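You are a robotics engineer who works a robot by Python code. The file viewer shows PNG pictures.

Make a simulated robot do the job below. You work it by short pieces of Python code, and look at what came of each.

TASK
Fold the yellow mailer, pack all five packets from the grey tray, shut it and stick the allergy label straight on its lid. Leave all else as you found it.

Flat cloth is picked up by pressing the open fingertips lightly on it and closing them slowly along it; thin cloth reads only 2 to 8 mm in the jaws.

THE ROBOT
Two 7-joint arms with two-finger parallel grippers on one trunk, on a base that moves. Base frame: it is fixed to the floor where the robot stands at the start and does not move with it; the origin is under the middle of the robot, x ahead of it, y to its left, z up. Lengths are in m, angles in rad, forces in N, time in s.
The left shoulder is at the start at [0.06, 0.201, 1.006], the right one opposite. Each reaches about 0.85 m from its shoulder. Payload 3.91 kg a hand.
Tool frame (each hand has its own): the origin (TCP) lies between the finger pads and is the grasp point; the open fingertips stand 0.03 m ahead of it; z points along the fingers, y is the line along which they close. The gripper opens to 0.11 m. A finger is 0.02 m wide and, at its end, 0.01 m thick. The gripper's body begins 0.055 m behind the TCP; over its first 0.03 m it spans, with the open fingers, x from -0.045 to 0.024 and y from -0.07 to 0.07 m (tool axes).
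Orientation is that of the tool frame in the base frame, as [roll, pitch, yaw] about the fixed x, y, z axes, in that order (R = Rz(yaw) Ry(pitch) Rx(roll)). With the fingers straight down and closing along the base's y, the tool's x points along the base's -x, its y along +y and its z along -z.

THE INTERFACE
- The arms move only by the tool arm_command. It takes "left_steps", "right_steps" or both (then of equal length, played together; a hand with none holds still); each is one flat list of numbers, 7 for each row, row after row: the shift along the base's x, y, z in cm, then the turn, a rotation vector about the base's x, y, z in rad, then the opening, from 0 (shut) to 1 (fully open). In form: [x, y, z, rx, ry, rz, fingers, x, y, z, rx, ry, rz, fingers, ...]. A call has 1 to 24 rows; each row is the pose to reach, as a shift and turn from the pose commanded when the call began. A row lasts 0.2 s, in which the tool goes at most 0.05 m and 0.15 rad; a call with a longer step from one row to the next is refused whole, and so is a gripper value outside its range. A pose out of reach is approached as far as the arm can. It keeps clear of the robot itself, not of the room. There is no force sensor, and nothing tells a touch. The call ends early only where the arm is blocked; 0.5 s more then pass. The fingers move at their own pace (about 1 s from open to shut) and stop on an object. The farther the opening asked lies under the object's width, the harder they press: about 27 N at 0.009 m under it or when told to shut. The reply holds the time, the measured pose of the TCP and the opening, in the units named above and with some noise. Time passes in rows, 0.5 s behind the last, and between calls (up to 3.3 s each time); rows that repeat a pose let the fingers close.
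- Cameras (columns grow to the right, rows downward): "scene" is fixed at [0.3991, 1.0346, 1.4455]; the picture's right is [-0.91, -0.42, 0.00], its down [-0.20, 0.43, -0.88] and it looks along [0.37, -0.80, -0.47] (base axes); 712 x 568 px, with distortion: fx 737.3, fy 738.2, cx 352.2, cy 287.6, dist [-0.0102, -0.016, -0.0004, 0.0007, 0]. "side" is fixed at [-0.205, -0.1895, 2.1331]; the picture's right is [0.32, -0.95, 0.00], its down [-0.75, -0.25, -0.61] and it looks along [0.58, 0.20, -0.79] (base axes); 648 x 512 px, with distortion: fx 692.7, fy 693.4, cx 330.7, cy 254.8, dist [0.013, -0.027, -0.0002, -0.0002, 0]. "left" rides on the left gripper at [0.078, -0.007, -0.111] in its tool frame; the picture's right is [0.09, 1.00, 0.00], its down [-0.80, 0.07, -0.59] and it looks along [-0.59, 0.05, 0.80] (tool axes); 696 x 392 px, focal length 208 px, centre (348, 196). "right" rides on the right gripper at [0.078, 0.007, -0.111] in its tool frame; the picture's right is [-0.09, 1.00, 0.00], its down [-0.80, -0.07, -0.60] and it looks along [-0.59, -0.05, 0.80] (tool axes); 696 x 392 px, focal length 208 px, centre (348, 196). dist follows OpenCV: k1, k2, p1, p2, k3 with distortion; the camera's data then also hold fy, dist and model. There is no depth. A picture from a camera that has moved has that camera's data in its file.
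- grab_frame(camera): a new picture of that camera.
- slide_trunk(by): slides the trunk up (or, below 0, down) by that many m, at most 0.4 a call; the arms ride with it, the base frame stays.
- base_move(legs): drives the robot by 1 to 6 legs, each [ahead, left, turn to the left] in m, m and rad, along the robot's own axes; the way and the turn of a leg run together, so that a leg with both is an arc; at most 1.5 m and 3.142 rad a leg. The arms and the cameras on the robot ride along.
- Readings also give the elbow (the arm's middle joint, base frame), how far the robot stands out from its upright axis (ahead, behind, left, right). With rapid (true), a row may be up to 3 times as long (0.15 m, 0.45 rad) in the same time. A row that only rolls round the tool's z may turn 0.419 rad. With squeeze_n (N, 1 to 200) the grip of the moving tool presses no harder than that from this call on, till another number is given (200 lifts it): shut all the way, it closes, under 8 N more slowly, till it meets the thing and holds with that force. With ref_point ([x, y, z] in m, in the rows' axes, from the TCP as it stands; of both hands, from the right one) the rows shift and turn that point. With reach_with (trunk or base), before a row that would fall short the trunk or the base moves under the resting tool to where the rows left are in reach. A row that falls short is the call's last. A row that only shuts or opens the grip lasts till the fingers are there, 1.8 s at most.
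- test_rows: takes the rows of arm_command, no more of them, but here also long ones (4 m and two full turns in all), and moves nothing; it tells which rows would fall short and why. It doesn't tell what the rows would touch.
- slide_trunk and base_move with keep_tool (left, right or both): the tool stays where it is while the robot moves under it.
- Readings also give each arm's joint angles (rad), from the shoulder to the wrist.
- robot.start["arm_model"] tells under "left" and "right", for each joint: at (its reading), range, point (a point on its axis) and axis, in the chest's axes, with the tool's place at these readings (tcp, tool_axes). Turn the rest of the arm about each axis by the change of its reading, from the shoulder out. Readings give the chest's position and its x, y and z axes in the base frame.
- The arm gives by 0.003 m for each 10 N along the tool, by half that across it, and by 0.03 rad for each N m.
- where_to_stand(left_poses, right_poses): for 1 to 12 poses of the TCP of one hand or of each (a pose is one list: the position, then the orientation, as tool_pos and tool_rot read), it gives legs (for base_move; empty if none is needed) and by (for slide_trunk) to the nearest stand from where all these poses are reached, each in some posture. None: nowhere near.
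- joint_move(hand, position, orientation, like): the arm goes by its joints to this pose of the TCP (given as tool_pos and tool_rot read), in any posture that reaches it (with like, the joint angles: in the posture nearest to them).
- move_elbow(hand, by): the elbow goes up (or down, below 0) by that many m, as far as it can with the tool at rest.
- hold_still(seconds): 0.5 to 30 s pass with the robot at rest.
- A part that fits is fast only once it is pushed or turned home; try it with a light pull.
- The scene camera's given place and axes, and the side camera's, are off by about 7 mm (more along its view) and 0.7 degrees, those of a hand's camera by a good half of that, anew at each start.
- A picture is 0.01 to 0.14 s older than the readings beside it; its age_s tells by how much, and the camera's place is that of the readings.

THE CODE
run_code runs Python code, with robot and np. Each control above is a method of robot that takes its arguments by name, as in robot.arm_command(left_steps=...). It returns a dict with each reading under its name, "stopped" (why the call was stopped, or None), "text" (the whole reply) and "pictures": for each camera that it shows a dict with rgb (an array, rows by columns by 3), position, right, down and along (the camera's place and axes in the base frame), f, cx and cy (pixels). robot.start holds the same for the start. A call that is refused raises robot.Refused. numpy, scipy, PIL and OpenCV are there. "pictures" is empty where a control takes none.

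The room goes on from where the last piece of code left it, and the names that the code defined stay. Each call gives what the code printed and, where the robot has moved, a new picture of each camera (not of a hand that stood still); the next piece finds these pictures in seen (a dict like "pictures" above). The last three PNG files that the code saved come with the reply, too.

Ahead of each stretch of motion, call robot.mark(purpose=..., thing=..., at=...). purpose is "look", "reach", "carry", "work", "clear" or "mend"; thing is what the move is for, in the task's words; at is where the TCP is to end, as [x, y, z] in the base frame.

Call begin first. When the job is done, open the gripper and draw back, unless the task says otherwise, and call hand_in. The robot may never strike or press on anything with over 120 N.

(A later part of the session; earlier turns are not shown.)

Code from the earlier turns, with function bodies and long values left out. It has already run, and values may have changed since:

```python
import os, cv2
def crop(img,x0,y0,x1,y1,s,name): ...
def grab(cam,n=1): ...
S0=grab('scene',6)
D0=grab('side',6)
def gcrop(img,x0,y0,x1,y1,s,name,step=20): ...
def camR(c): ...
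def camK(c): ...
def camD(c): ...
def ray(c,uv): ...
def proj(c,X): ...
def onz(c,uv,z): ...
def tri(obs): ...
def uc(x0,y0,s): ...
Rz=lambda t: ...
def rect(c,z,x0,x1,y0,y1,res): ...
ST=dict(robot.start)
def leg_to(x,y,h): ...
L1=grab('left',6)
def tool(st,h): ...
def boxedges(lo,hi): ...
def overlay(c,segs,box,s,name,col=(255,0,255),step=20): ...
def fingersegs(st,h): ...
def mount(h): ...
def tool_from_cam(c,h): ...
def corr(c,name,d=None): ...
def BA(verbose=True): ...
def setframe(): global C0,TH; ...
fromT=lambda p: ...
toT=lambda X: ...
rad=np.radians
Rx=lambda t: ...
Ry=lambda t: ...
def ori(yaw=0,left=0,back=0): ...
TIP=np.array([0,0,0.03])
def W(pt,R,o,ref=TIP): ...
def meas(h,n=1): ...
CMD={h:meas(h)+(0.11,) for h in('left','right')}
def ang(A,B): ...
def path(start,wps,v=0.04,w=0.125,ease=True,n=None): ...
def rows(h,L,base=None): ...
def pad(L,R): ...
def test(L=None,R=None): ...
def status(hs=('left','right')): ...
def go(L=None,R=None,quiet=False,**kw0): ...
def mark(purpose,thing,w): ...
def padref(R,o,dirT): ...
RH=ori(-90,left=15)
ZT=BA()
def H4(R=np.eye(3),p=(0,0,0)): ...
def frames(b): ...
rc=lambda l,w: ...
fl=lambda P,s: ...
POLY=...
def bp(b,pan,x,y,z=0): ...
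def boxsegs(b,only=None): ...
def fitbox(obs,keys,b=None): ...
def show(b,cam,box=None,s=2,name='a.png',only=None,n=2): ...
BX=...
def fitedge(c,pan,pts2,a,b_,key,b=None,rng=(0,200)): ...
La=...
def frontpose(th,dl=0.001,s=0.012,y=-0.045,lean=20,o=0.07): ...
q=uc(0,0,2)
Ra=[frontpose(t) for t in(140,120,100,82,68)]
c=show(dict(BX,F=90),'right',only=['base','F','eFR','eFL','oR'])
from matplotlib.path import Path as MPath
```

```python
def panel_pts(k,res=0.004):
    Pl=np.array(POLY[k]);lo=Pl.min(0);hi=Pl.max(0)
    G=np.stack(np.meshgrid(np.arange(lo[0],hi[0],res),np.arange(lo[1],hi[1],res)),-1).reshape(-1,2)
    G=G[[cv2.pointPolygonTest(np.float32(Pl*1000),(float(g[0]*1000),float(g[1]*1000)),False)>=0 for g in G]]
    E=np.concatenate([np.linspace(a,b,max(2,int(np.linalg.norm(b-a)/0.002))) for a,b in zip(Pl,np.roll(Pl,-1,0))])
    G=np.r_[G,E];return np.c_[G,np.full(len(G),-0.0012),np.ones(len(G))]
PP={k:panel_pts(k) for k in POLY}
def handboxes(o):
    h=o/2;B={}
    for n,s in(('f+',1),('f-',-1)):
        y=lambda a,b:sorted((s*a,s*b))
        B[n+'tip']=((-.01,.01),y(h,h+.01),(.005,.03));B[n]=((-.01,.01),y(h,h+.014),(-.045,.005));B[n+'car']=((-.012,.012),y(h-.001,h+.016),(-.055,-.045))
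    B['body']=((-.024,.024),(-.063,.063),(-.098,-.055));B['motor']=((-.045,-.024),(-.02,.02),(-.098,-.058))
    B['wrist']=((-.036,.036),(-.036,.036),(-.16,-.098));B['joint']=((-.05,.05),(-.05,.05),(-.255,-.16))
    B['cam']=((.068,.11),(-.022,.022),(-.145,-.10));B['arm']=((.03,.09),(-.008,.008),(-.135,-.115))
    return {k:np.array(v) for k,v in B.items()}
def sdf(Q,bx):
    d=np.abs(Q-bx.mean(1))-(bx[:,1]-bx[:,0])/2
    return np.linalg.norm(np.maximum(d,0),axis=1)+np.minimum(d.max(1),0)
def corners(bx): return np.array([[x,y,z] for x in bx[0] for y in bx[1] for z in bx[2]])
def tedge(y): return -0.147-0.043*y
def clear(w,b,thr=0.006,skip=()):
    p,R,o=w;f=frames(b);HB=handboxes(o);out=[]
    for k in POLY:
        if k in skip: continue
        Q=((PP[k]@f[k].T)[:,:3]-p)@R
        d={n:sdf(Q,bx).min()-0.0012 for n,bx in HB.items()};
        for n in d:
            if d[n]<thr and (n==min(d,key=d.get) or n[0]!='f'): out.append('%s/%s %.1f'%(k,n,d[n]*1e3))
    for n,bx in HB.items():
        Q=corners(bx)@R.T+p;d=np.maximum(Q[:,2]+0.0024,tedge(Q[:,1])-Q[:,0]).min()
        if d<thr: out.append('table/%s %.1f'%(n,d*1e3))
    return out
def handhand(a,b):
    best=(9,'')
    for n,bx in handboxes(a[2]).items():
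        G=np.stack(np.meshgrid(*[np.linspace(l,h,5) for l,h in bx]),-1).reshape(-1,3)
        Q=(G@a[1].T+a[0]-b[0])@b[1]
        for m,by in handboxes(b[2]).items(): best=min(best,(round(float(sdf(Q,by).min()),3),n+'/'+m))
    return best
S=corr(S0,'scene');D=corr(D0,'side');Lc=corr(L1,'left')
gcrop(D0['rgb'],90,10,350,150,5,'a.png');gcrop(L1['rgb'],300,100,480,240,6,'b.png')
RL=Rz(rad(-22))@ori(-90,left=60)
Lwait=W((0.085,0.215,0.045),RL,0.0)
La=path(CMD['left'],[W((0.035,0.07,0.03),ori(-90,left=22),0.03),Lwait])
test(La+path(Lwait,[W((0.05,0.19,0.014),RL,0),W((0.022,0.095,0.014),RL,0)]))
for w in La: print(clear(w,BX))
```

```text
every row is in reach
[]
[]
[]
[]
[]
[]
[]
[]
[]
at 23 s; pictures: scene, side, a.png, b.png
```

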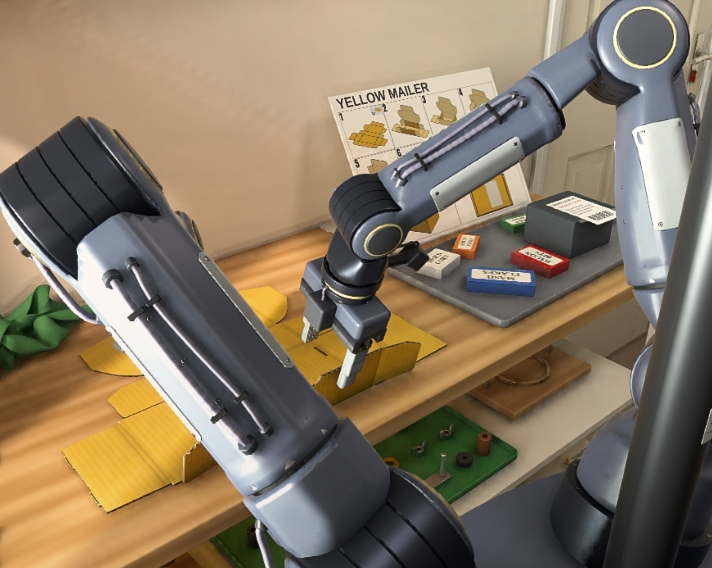

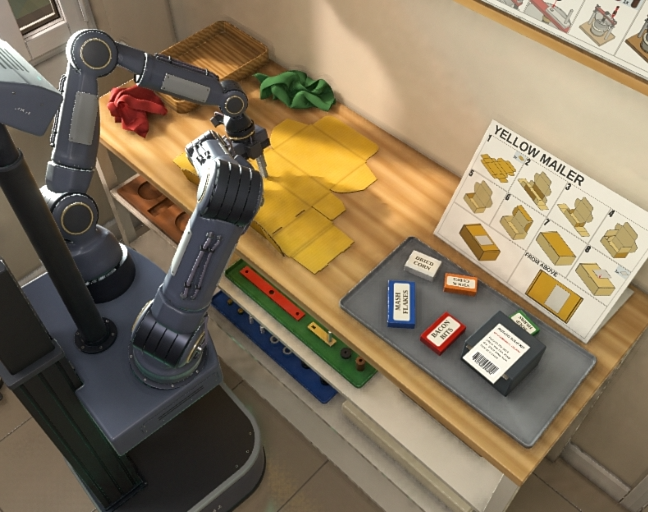

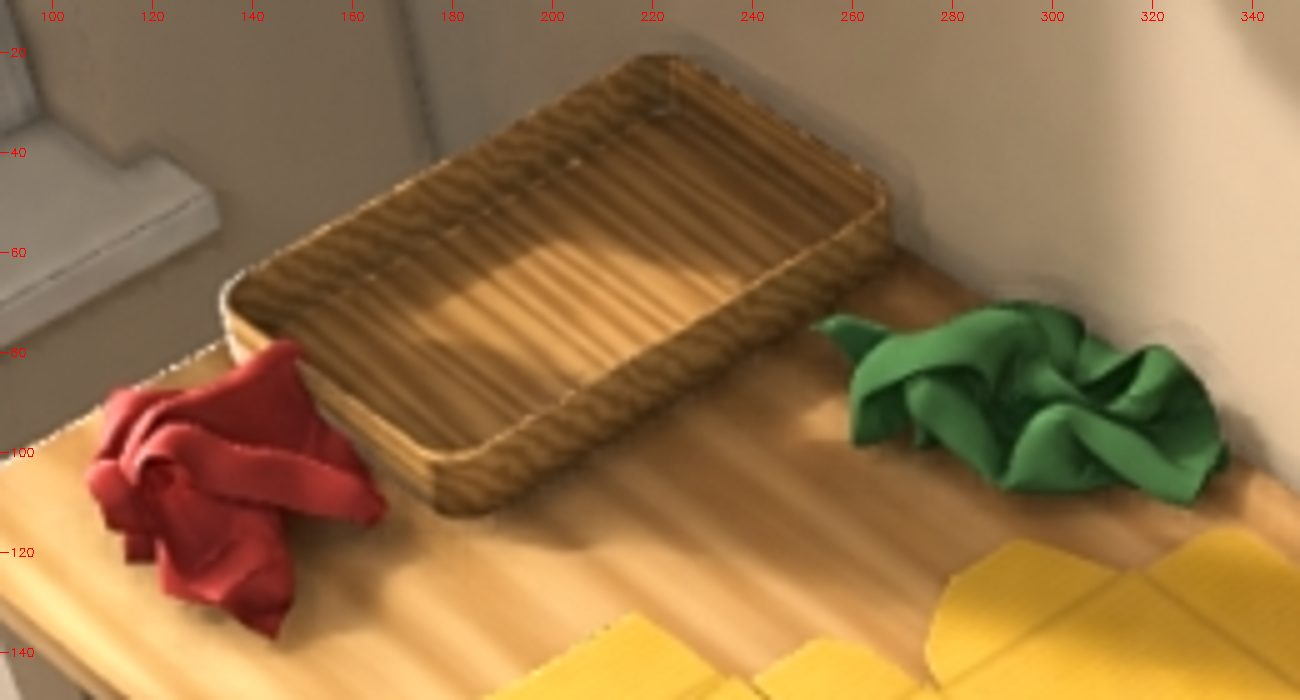

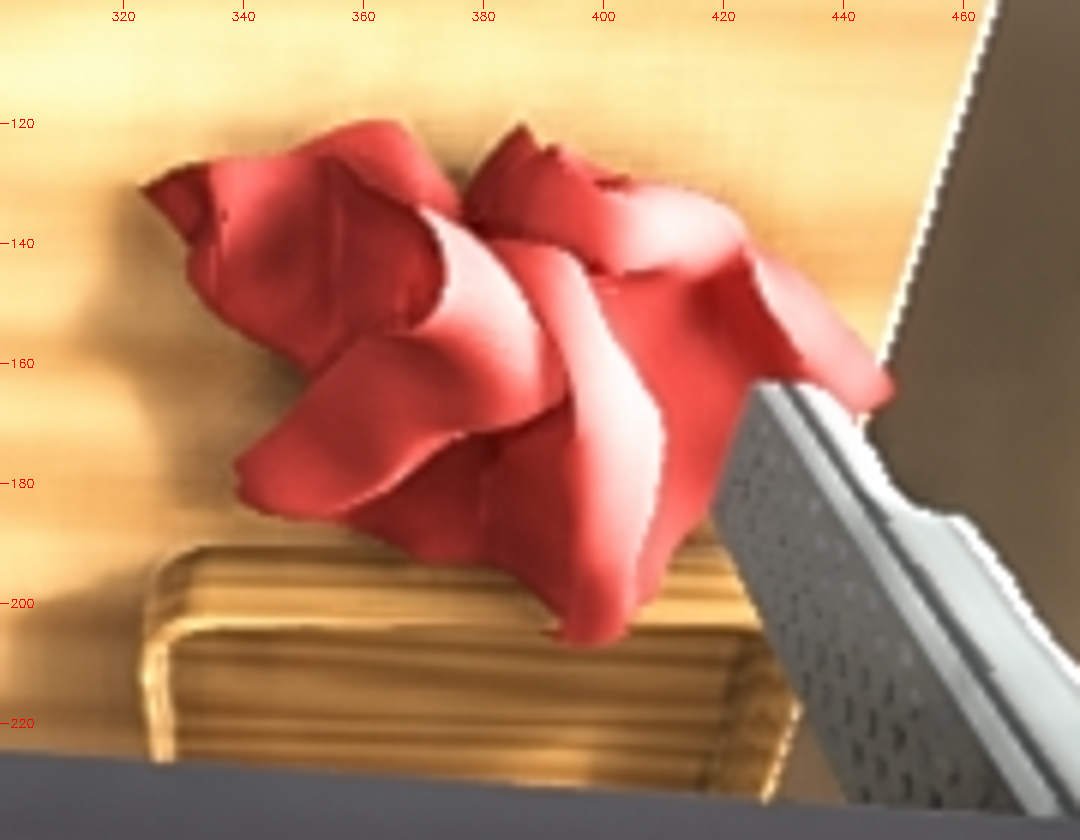

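```python
print('basket rim',toT(tri([(D,uc(90,10,5)(440,458)),(Lc,uc(300,100,6)(160,632))])[0]))
RP=Rz(rad(BX['yaw']))@ori(90,back=12.5)
tipP=bp(BX,'F',0.02,0.045,-0.0012)
Ra=path(CMD['right'],[W(bp(BX,'F',0.05,0.045,-0.0012),RP,0.05),W(tipP,RP,0.025)],n=len(La)-2)
Ra+=[W(tipP,RP,0.008),W(tipP,RP,0.0)]
print([clear(w,BX) for w in Ra],[handhand(a,b) for a,b in zip(La,Ra)])
test(La,Ra)
mark('reach','yellow mailer, front wall',Ra[-1])
go(La,Ra)
fc0=bp(BX,'F',0,0.045)
def carry(fc,pitch,roll):
    Q=Rx(rad(roll))@Ry(rad(pitch));return W(np.array(fc)+Q@(tipP-fc0),Q@RP,0.0)
Ra=path(CMD['right'],[carry((fc0[0]-0.012,-0.047,0.04),6,2),carry((-0.145,-0.048,0.135),20,9)],v=0.03)
test(None,Ra)
mark('carry','yellow mailer: lift it to get under the back wall',Ra[-1])
if ST['right_opening']<0.012: go(None,Ra)
```

```text
basket rim [0.0348 0.3838 0.0474]
[[], [], [], [], [], [], [], ['F/f+ 2.4'], ['F/f+ -1.6']] [(0.091, 'body/motor'), (0.121, 'body/motor'), (0.153, 'motor/body'), (0.179, 'f-tip/f-tip'), (0.205, 'f-tip/body'), (0.222, 'f-tip/body'), (0.244, 'f-tip/body'), (0.263, 'f-tip/body'), (0.271, 'f-tip/body')]
every row is in reach
t 25.5
left tip [0.084  0.2184 0.0479] err mm [-1.   3.4  2.9] rot [ 0.031 -0.017  0.004] open 0.0001 q [0.571, 1.134, 0.576, 0.595, 0.019, 1.944, -2.039] elb [-0.15  0.34  0.22]
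right tip [-0.0846 -0.0502  0.02  ] err mm [-0.1 -1.2  0.8] rot [ 0.005  0.003 -0.003] open 0.0025 q [-0.335, 0.628, 0.459, 1.951, -0.888, 0.899, -0.288] elb [-0.24 -0.29  0.42]
every row is in reach
t 27.5
left tip [0.0859 0.2177 0.0473] err mm [0.9 2.7 2.3] rot [ 0.032 -0.015  0.006] open 0.0001 q [0.571, 1.133, 0.574, 0.597, 0.017, 1.941, -2.037] elb [-0.15  0.34  0.22]
right tip [-0.1425 -0.0507  0.1544] err mm [ 1.2  0.6 -0.3] rot [-0.002 -0.002 -0.   ] open 0.0025 q [-0.143, 0.428, 0.705, 1.721, -0.307, 1.337, -0.688] elb [-0.28 -0.34  0.44]
at 28 s; pictures: scene, right, left, side
```

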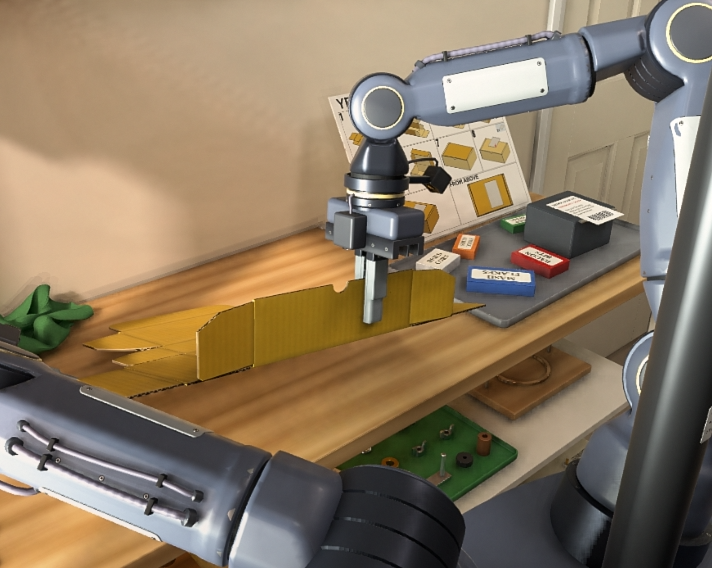

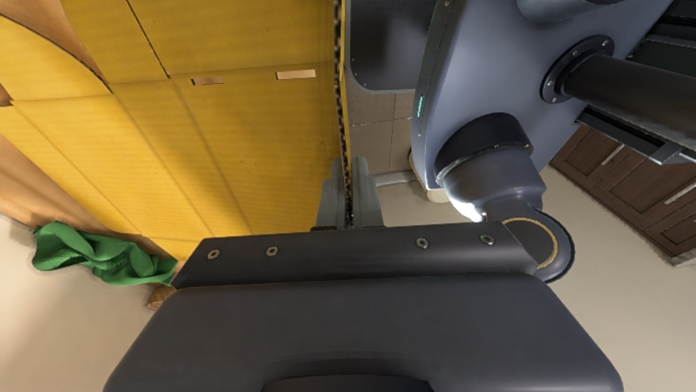

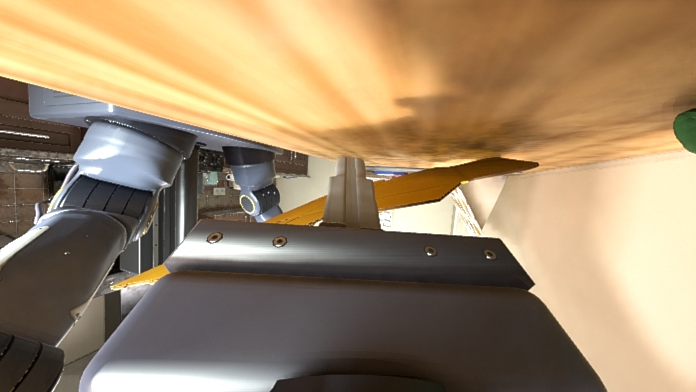

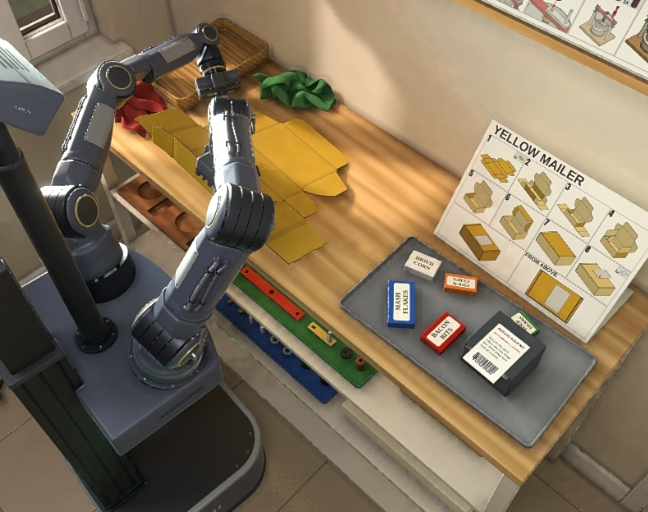

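```python
def frames(b):
    B=H4(Rz(rad(b['yaw']))@Rx(rad(b.get('roll',0)))@Ry(rad(b.get('pitch',0))),(b['x'],b['y'],b.get('z',0)));f={'base':B}
    ch=lambda M,p,d,a:M@H4(Rz(rad(d)),p)@H4(Ry(-rad(a)))
    f['F']=ch(B,(-0.072,0,0),180,b['F']);f['B']=ch(B,(0.072,0,0),0,b['B'])
    f['lid']=ch(f['B'],(0.072,0,0),0,b['lid']);f['tuck']=ch(f['lid'],(0.138,0,0),0,b['tuck'])
    for n,s in(('L',1),('R',-1)):
        f['d'+n]=ch(f['lid'],(0,s*0.103,0),s*90,b['d'+n])
        f['eB'+n]=ch(f['B'],(0,s*0.110,0),s*90,b['eB'+n]);f['eF'+n]=ch(f['F'],(0,-s*0.110,0),-s*90,b['eF'+n])
        f['o'+n]=ch(B,(0,s*0.113,0),s*90,b['o'+n]);f['s'+n]=ch(f['o'+n],(0.072,0,0),0,b['s'+n]);f['i'+n]=ch(f['s'+n],(0.0065,0,0),0,b['i'+n])
    return f
def held(fc,pitch,roll,**kw):
    b=dict(BX,pitch=pitch,roll=roll,x=0,y=0,z=0,**kw);d=np.array(fc)-bp(b,'F',0,0.045);b.update(x=d[0],y=d[1],z=d[2]);return b
B1=held((-0.145,-0.048,0.135),19,9)
cs=show(B1,'scene',(60,240,500,420),3,'a.png');cd=show(B1,'side',(120,80,380,280),5,'b.png');cl=show(B1,'left',(60,100,600,320),2.5,'c.png')
```

```text
at 28 s; pictures: a.png, b.png, c.png
```

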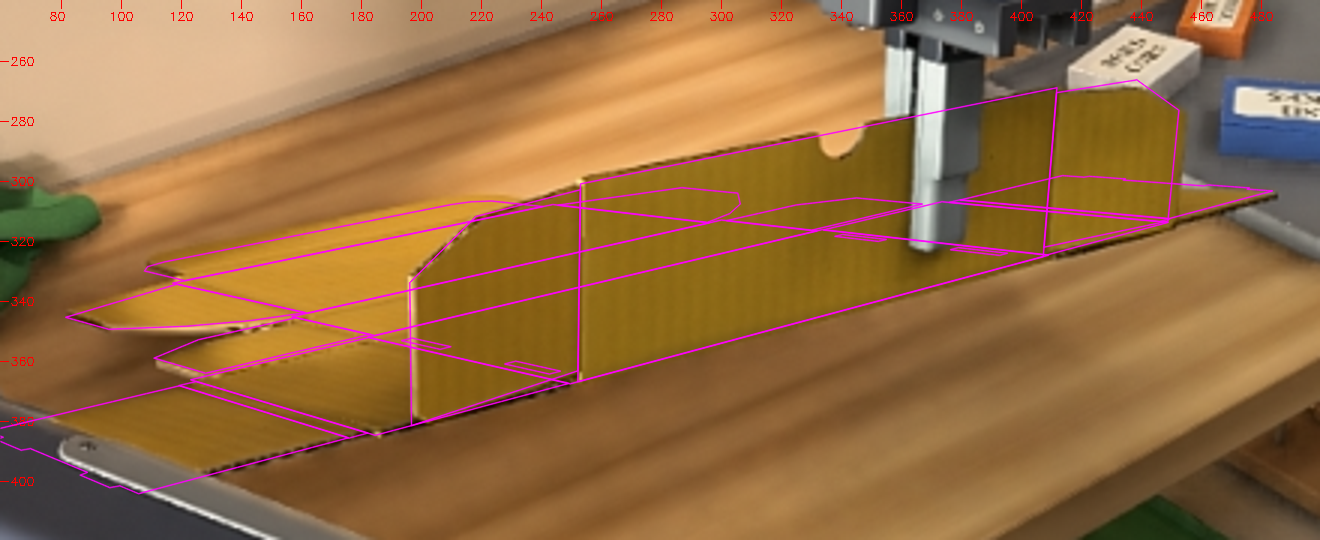

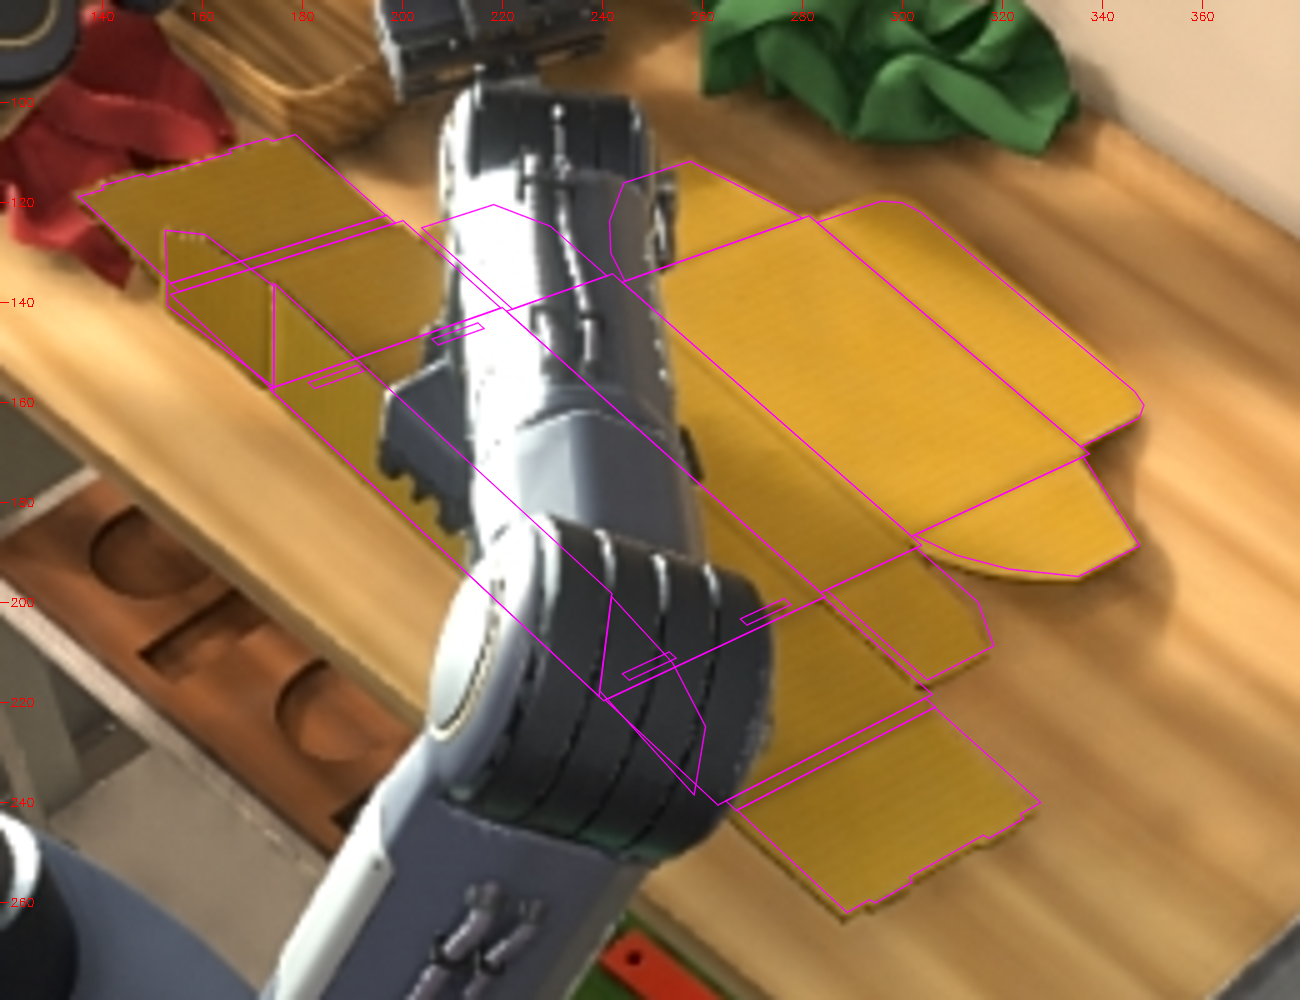

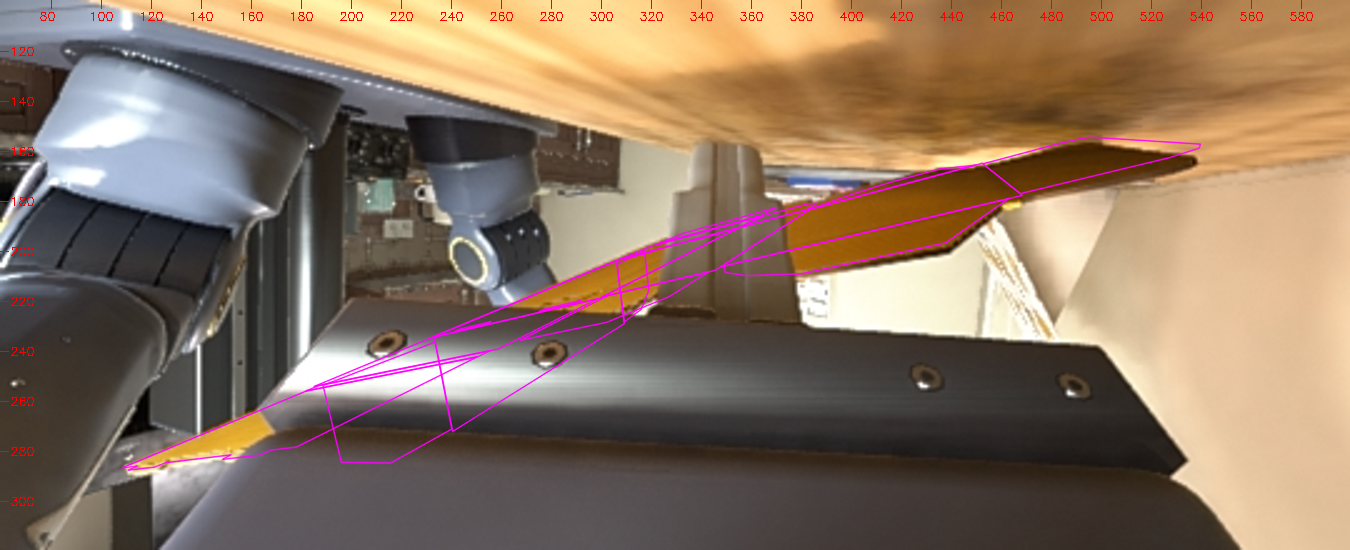

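```python
B1=held((-0.145,-0.048,0.135),20,9,B=2,lid=1.5)
FC=np.array([-0.1725,-0.048,0.0])
B2=held(FC,0,0,B=50);XC=bp(B2,'base',0.072,0.1)[0];print(B2,XC,[bp(B2,'base',-0.072,y)[0]-tedge(y) for y in(-.2,0,.2)])
for psi in(8,15):
  for e in(28,33):
    RL=Rz(rad(-psi))@ori(-90,left=90-e);w=W((XC+0.052,0.097,0.032),RL,0)
    print(psi,e,'lifted',clear(w,B1))
    print('    mid',clear(w,held((-0.165,-0.048,0.07),6,3)))
    print('    low',clear(w,held(FC,-17,0)))
    print('    down',clear(w,B2))
```

```text
{'x': np.float64(-0.10246494813275589), 'y': np.float64(9.532192062761125e-07), 'yaw': 2.420759853517457, 'F': 77, 'B': 50, 'lid': 0, 'tuck': 0, 'dL': 0, 'dR': 0, 'eFL': -6, 'eFR': -5, 'eBL': 0, 'eBR': 0, 'oL': 0, 'sL': 0, 'iL': 0, 'oR': 0, 'sR': 0, 'iR': 0, 'pitch': 0, 'roll': 0, 'z': np.float64(0.0)} -0.034752967617520086 [np.float64(-0.027553162553431182), np.float64(-0.027400694742552217), np.float64(-0.027248226931673253)]
8 28 lifted ['dL/body -7.4', 'eBL/body -5.2', 'eBL/motor -9.1', 'table/cam -1.7']
    mid ['B/f+ -0.6', 'dL/body 3.0', 'eBL/f+ -7.9', 'eBL/body -4.8', 'oL/body -2.3', 'sL/body 2.9', 'iL/body 4.6', 'table/cam -1.7']
    low ['B/f- 2.0', 'dL/body -10.7', 'eBL/f- -8.2', 'eBL/body -0.2', 'table/cam -1.7']
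    down ['B/f-tip -0.9', 'lid/f-tip 3.8', 'dL/body -4.6', 'dL/motor -1.7', 'eBL/f- -3.8', 'table/cam -1.7']
8 33 lifted ['dL/body -7.6', 'eBL/body -14.8', 'eBL/motor -5.2', 'oL/body 1.3', 'sL/body 1.2', 'iL/body 1.4']
    mid ['B/f+ -2.8', 'eBL/f+ -7.9', 'eBL/body -2.7', 'oL/body -2.3', 'sL/body 2.9', 'iL/body 4.6']
    low ['B/f- -0.3', 'dL/body -10.7', 'eBL/f- -8.0', 'eBL/body 1.7']
    down ['B/f- -1.7', 'lid/f-tip 2.0', 'dL/body -11.5', 'dL/motor 1.5', 'eBL/f- -4.1']
15 28 lifted ['dL/body -15.3', 'eBL/body -4.9', 'eBL/motor -6.7', 'table/cam -1.7']
    mid ['B/f+ -1.7', 'dL/body -1.8', 'eBL/f+ -7.9', 'eBL/body -3.2', 'table/cam -1.7']
    low ['B/f- 3.1', 'dL/body -17.9', 'eBL/f- -8.0', 'eBL/body 2.8', 'table/cam -1.7']
    down ['B/f-tip 0.3', 'lid/f-tip 4.2', 'dL/body -5.4', 'dL/motor -5.6', 'eBL/f- -1.8', 'table/cam -1.7']
15 33 lifted ['dL/body -15.4', 'eBL/body -14.6', 'eBL/motor -2.9', 'oL/body 5.1']
    mid ['B/f+ -4.0', 'dL/body 5.2', 'eBL/f+ -7.9', 'eBL/body -1.6']
    low ['B/f- 0.9', 'dL/body -16.7', 'eBL/f- -8.0', 'eBL/body 4.5']
    down ['B/f- -1.1', 'lid/f-tip 2.5', 'dL/body -12.4', 'dL/motor -2.1', 'dL/wrist -0.3', 'eBL/f- -1.8']
at 28 s; pictures: none, as the robot has not moved
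```

```python
RL=Rz(rad(-12))@ori(-90,left=59);Lin=W((XC+0.052,0.100,0.033),RL,0)
Bup=held((-0.145,-0.048,0.152),20,18,B=2,lid=1.5)
La=path(CMD['left'],[W((0.06,0.19,0.036),Rz(rad(-16))@ori(-90,left=59),0),Lin],v=0.03)
La=[CMD['left']]+La
Ra=path(CMD['right'],[carry((-0.145,-0.048,0.152),20,18)],n=3)
print([clear(w,Bup) for w in La],min(np.min((PP[k]@frames(Bup)[k].T)[:,2]) for k in POLY))
test(La,Ra)
mark('reach','yellow mailer, back wall',Lin)
go(La,Ra)
Ra=path(CMD['right'],[carry((-0.158,-0.048,0.10),9,9),carry((-0.168,-0.048,0.055),0,1),carry(FC+[0,0,-0.002],-10,0)],v=0.025,w=0.09)
test(None,Ra)
cs=show(Bup,'scene',(20,200,500,460),3,'a.png');cd=show(Bup,'side',(120,60,380,280),5,'b.png')
```

```text
[[], [], [], [], [], [], []] 0.015246491859024852
every row is in reach
t 29.6
left tip [0.0198 0.107  0.0365] err mm [2.6 7.  3.5] rot [ 0.069 -0.027 -0.003] open 0.0001 q [0.679, 0.81, 0.63, 1.433, 0.122, 1.267, -1.939] elb [-0.22  0.37  0.31]
right tip [-0.1438 -0.0554  0.172 ] err mm [-0.1 -1.   1.1] rot [-0.001 -0.002 -0.005] open 0.0025 q [-0.007, 0.342, 0.749, 1.761, -0.169, 1.253, -0.834] elb [-0.31 -0.37  0.44]
every row is in reach
at 30 s; pictures: scene, right, left, side, a.png, b.png
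```

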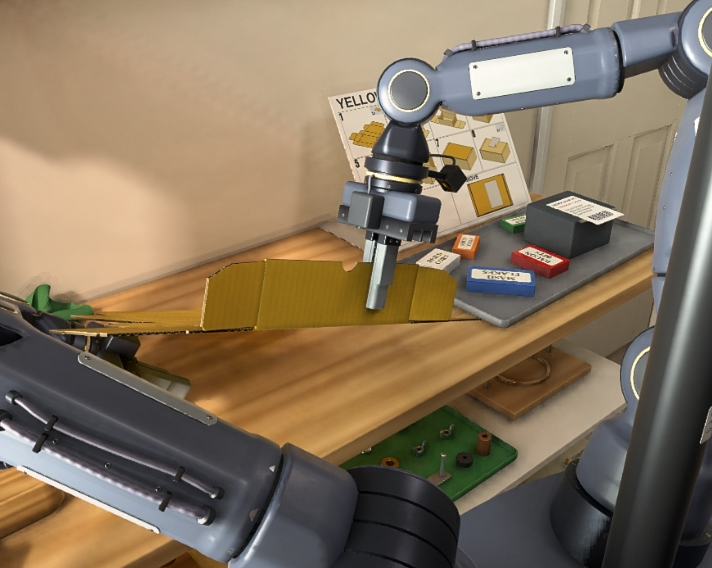

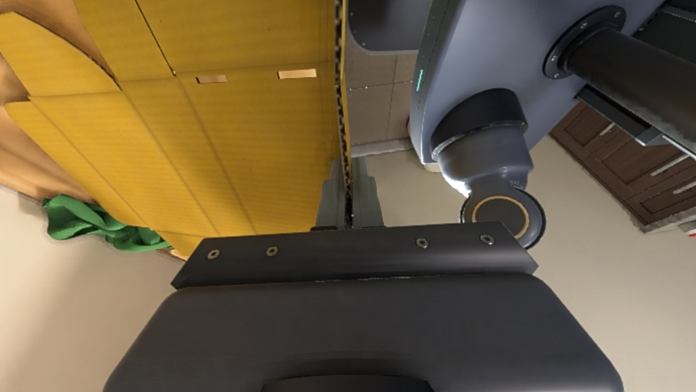

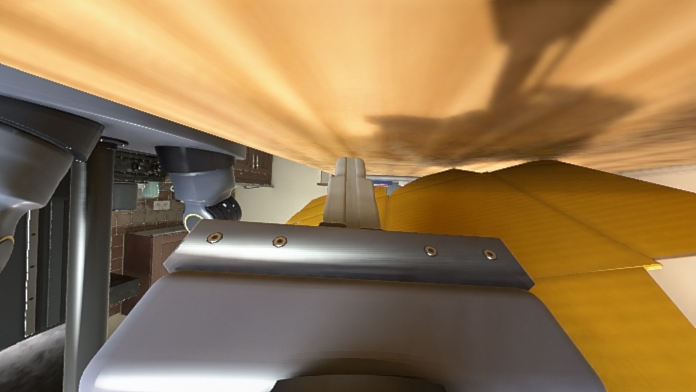

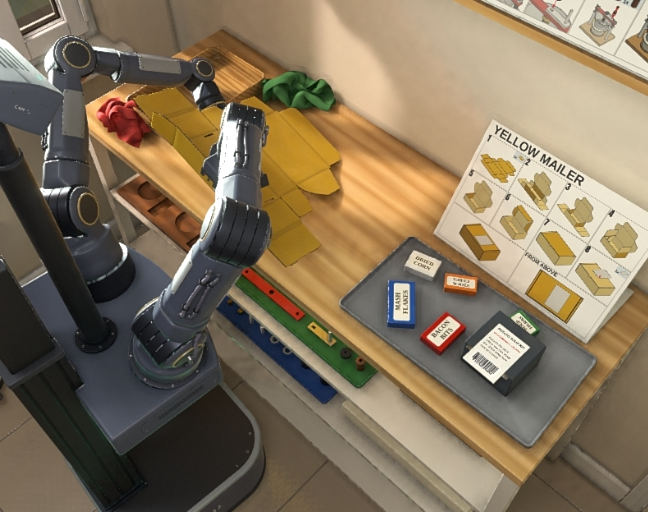

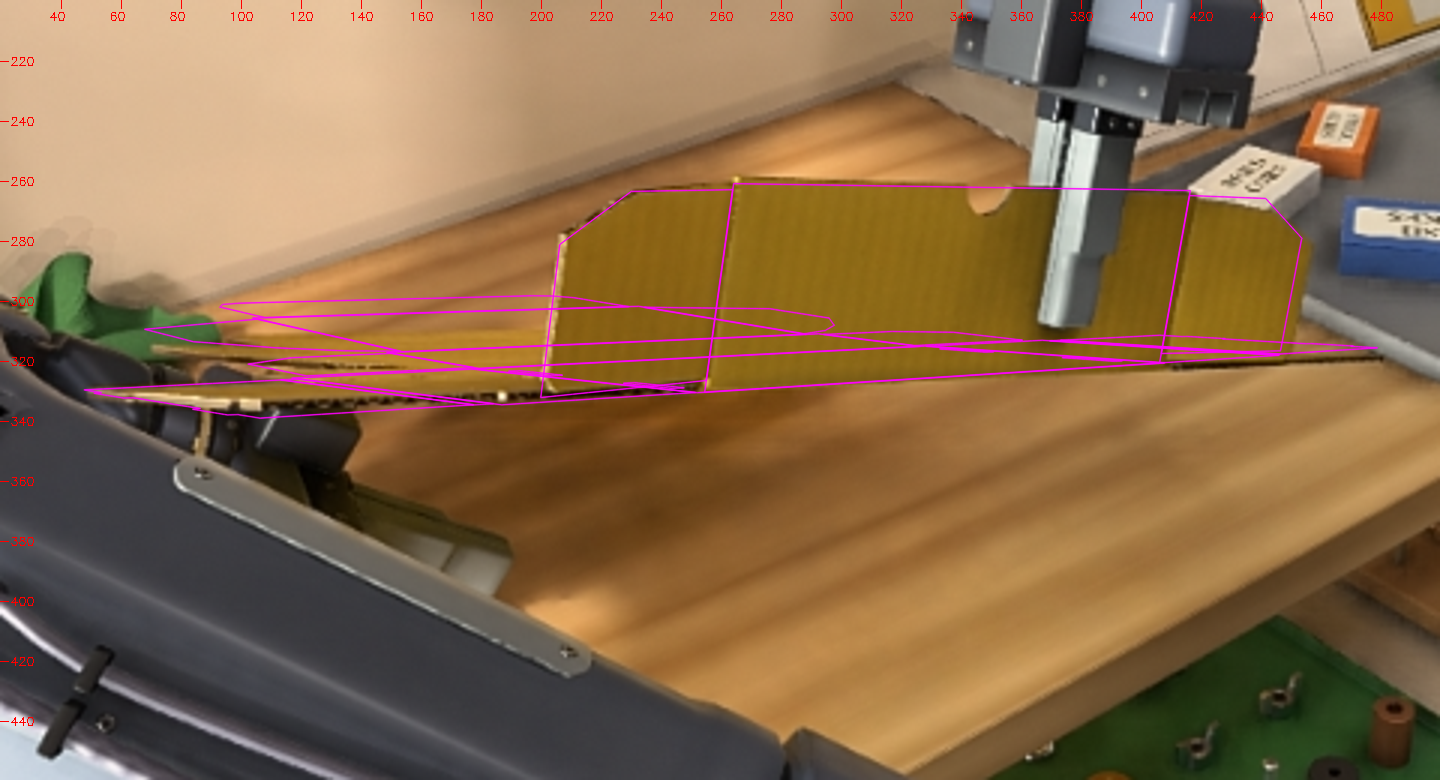

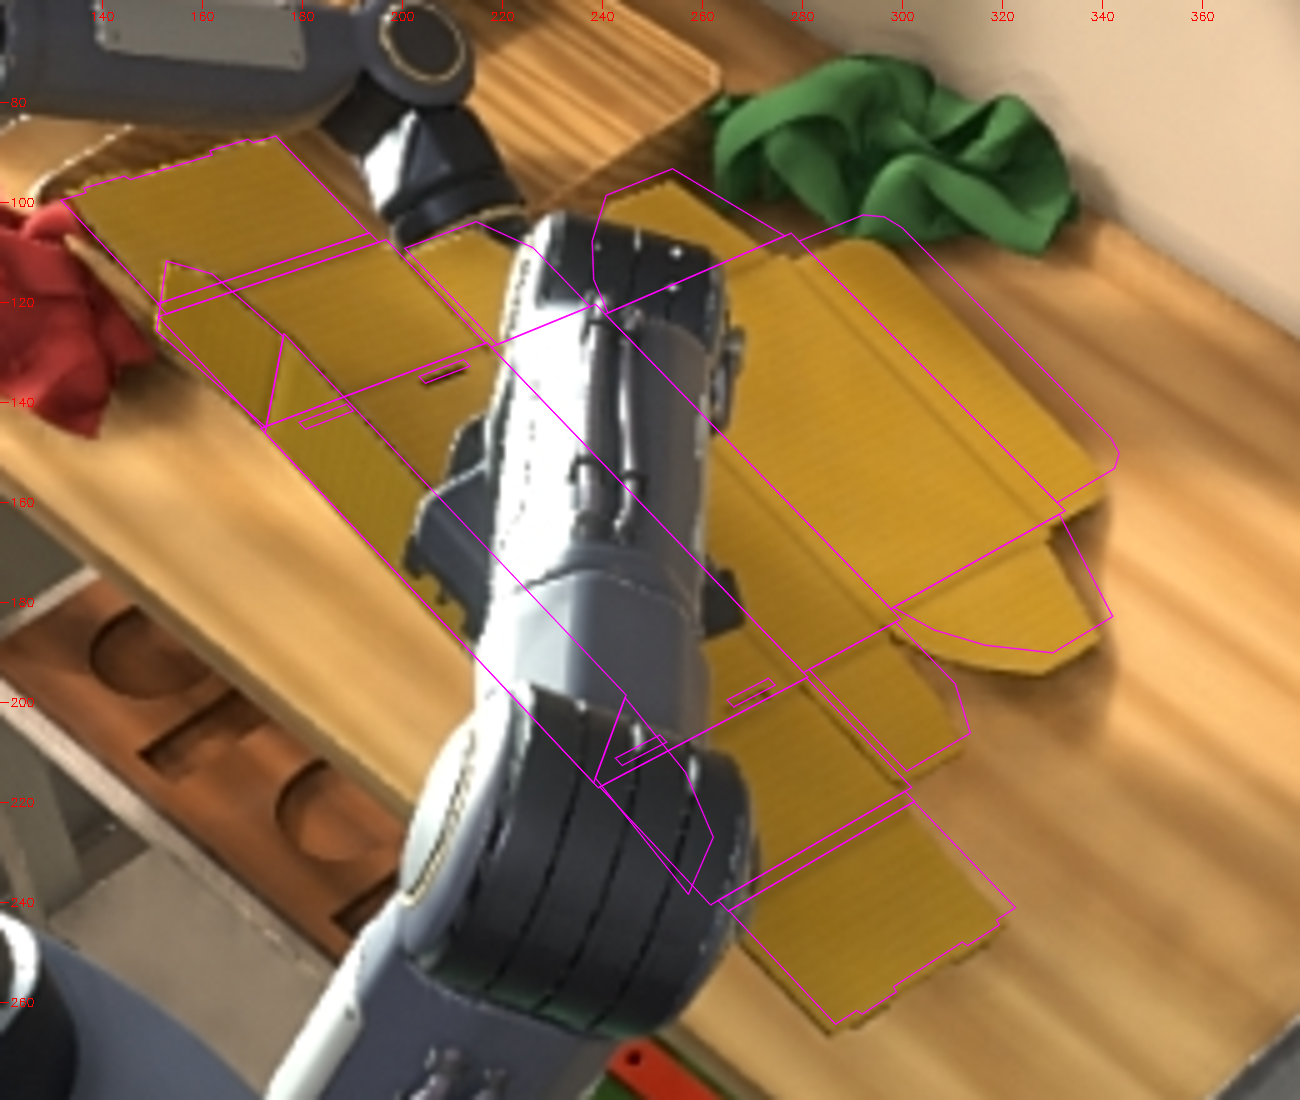

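```python
Dn=grab('side',4);Sn=grab('scene',4)
gcrop(Dn['rgb'],40,0,350,180,4.5,'a.png');gcrop(D0['rgb'],40,0,350,180,4.5,'b.png');gcrop(Sn['rgb'],0,270,260,568,4,'c.png')
p,R=meas('left');print(p,R)
for n,bx in handboxes(0).items():
    Q=corners(bx)@R.T+p;print(n,Q.min(0),Q.max(0))
```

```text
[0.0248 0.131  0.0538] [[ 0.1313  0.9773 -0.166 ]
 [ 0.5616 -0.2113 -0.8   ]
 [-0.8169  0.0118 -0.5766]]
f+tip [0.0185 0.0993 0.0284] [0.0351 0.1327 0.0592]
f+ [0.0227 0.1185 0.0428] [0.0473 0.1727 0.0881]
f+car [0.0297 0.1569 0.07  ] [0.0511 0.182  0.0955]
f-tip [0.0087 0.1014 0.0282] [0.0253 0.1348 0.0591]
f- [0.009  0.1214 0.0426] [0.0336 0.1756 0.088 ]
f-car [0.0151 0.1601 0.0698] [0.0365 0.1852 0.0954]
body [-0.0308  0.1482  0.0652] [0.1058 0.2362 0.1307]
motor [0.009  0.1479 0.1066] [0.0575 0.2002 0.1473]
wrist [0.0012 0.1816 0.0805] [0.0913 0.2869 0.1759]
joint [-0.0041  0.2204  0.1047] [0.1226 0.3737 0.2423]
cam [0.0288 0.2446 0.0214] [0.0848 0.3135 0.0822]
arm [0.04   0.2382 0.0465] [0.0668 0.2913 0.1073]
at 30 s; pictures: a.png, b.png, c.png
```

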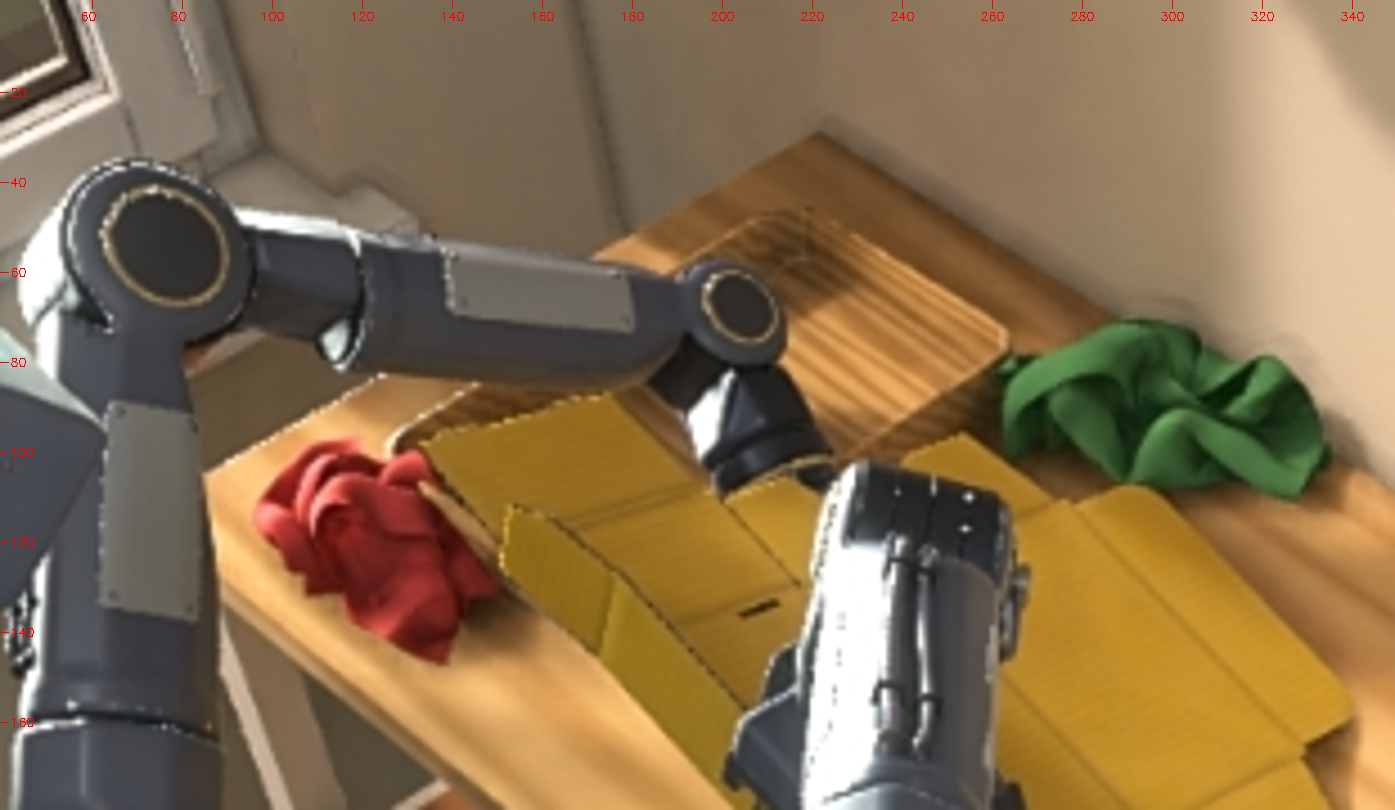

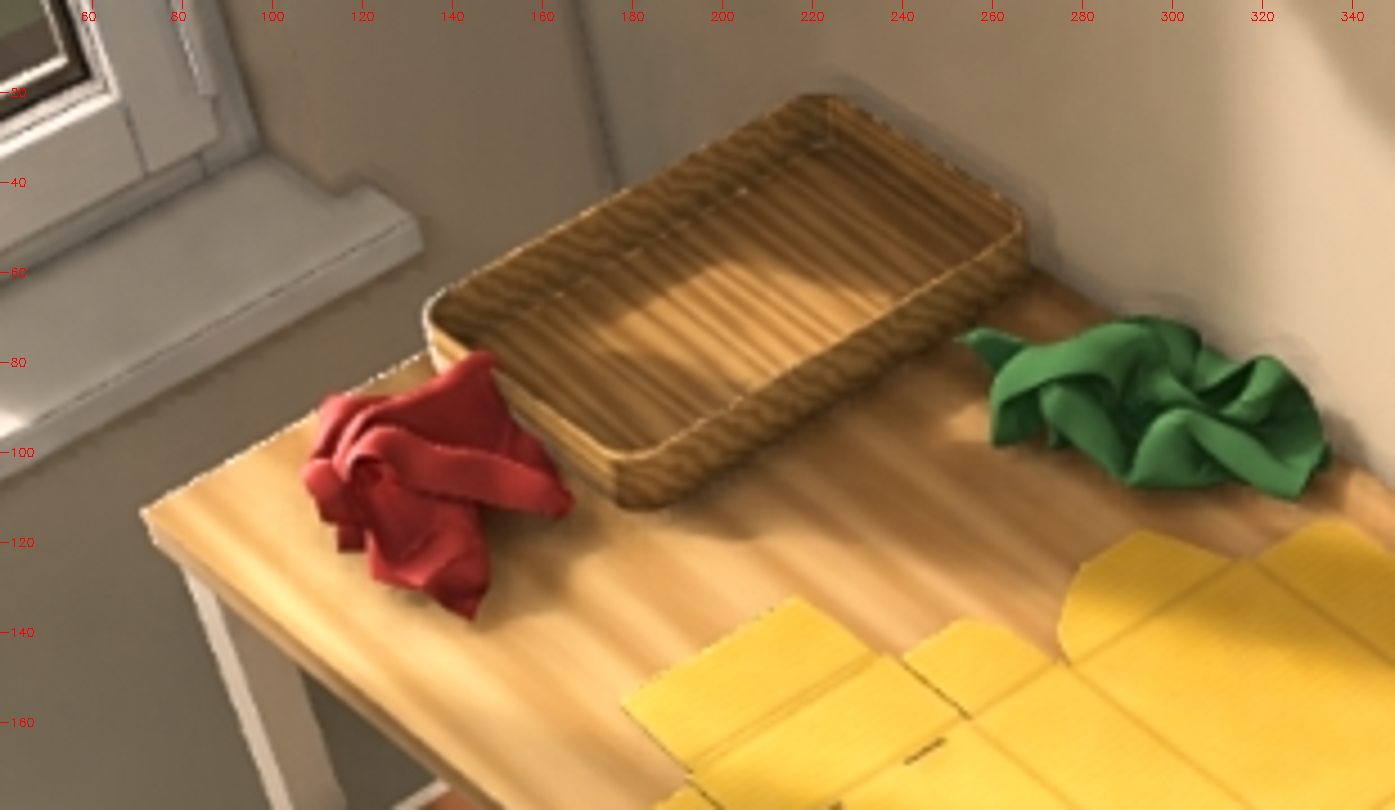

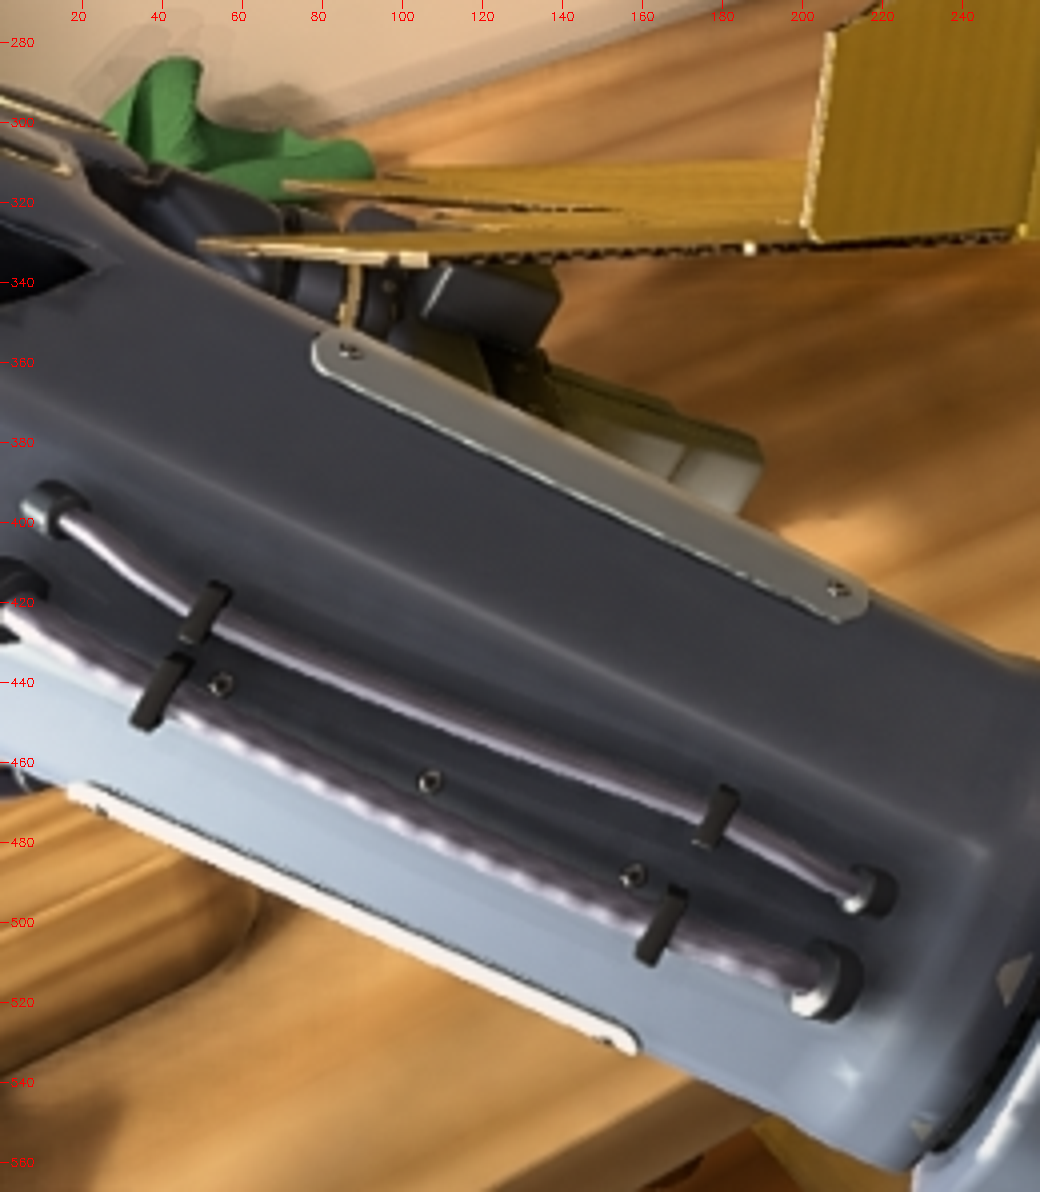

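```python
D=corr(D0,'side');q=uc(40,0,4.5)
BK0={k:toT(onz(D,q(*uv),ZT+0.047)) for k,uv in dict(BR=(1022,222),BL=(818,94),FL=(425,315),FR=(625,459)).items()};print(BK0)
print('now',{k:toT(onz(D,q(*uv),ZT+0.047)) for k,uv in dict(BR=(1008,340),BL=(795,207),FL=(388,442),side=(850,457)).items()})
for n,a,b_ in (('red knot',(365,460),(343,520)),('red tip',(475,618),(447,662)),('red left',(305,475),(254,518))): print(n,toT(onz(D,q(*a),ZT+0.03)),toT(onz(D,q(*b_),ZT+0.03)))
def nearref(R,o,dirT):
    "outer tip edge of the finger that lies toward dirT"
    s=np.sign(R[:,1]@np.array(dirT,float));return np.array([0,s*(o/2+0.01),0.03])
def backpose(th,psi,e,o=0.10,r=0.056,ov=0.016,b=None):
    "near finger's back just touching the back wall's outer face, overlapping its left edge by ov"
    b=dict(b or B2,B=th);F=frames(b)['B'];R=Rz(rad(-psi))@ori(-90,left=90-e);ref=nearref(R,o,(-1,0,0))
    w=W((F@[r,0.110-ov,-0.0025,1])[:3],R,o,ref);s=np.sign(ref[1])
    G=np.stack(np.meshgrid([-.01,.01],[s*o/2,s*(o/2+.01)],np.linspace(-0.01,0.03,41)),-1).reshape(-1,3)
    Q=(G@R.T+w[0]-F[:3,3])@F[:3,:3];Q=Q[Q[:,1]<0.110]
    i=np.argmax(Q[:,2]);d=Q[i,2]+0.0025
    return (w[0]-d*F[:3,2]-(Q[i,0]-r)*F[:3,0],R,o)
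for psi,e in((25,38),(30,36)):
    w=backpose(52,psi,e);print(psi,e,w[0]+w[1]@nearref(w[1],0.1,(-1,0,0)),'cam',w[0]+w[1]@[0.088,0,-0.123])
    print('  up',clear(w,Bup));print('  low',clear(w,held(FC,-20,0)));print('  down',clear(w,dict(B2,B=52)))
    test([W(CMD['left'][0]+CMD['left'][1]@TIP+[0,0.003,0.004],Rz(rad(-14))@ori(-90,left=43),0.01),w])
for th,psi,e in((70,22,38),(90,15,40),(110,12,42),(130,10,45),(150,8,50),(165,8,52)):
    w=backpose(th,psi,e);print(th,clear(w,dict(B2,B=th,lid=min(0,155-th))),'cam',w[0]+w[1]@[0.088,0,-0.123])
```

```text
{'BR': array([0.3562, 0.3945, 0.0469]), 'BL': array([0.3476, 0.5953, 0.0469]), 'FL': array([0.0252, 0.5779, 0.0469]), 'FR': array([0.0352, 0.3809, 0.0469])}
now {'BR': array([0.2729, 0.3094, 0.0469]), 'BL': array([0.2603, 0.5073, 0.0469]), 'FL': array([-0.0588,  0.4911,  0.0469]), 'side': array([0.1337, 0.29  , 0.0469])}
red knot [-0.0696  0.5068  0.0299] [-0.109   0.4696  0.0299]
red tip [-0.1002  0.345   0.0299] [-0.1325  0.3254  0.0299]
red left [-0.1034  0.5199  0.0299] [-0.1464  0.5075  0.0299]
25 38 [-0.0061  0.0982  0.0162] cam [0.1221 0.2312 0.0411]
  up ['lid/body -7.8', 'lid/motor -7.4', 'lid/wrist 3.6', 'dL/body -4.7', 'dL/motor -8.4', 'dL/wrist -24.7', 'dL/joint 3.8']
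  low ['lid/body 5.8', 'lid/motor -2.0', 'dL/body -20.5', 'dL/motor -4.2', 'dL/wrist -20.7', 'eBL/f-car -5.9', 'eBL/body -0.6']
  down ['B/f- -1.7', 'dL/body -11.9', 'dL/motor -4.1', 'dL/wrist -8.6', 'eBL/f- -3.3']
every row is in reach
30 36 [-0.0079  0.0981  0.0169] cam [0.1318 0.2201 0.0356]
  up ['lid/body -8.7', 'lid/motor -8.7', 'lid/wrist -3.3', 'dL/body -1.0', 'dL/motor -8.6', 'dL/wrist -25.1', 'dL/joint -3.7']
  low ['lid/body 2.8', 'lid/motor -5.9', 'dL/body -19.1', 'dL/motor -6.3', 'dL/wrist -28.1', 'eBL/f-car -3.9', 'eBL/body 2.1']
  down ['B/f- -1.7', 'lid/motor 4.9', 'dL/body -10.0', 'dL/motor -1.2', 'dL/wrist -4.3', 'eBL/f- -2.4']
every row is in reach
70 ['B/f- -0.9', 'lid/f-tip 2.4', 'dL/body -0.3', 'eBL/f- 1.5'] cam [0.1106 0.2375 0.0687]
90 ['B/f-tip 0.7', 'lid/f- 4.2', 'dL/f- 3.5', 'eBL/f- 2.9'] cam [0.0729 0.2495 0.0793]
110 ['B/f-tip 0.7', 'lid/f-tip 2.3', 'eBL/f-tip 4.6'] cam [0.0416 0.2525 0.0979]
130 ['B/f-tip 0.5', 'eBL/f-tip 5.6'] cam [0.0186 0.2529 0.0975]
150 ['B/f-tip 0.2'] cam [-0.0006  0.2507  0.0972]
165 ['B/f-tip 0.1'] cam [-0.0071  0.2482  0.0895]
at 30 s; pictures: scene, side
```

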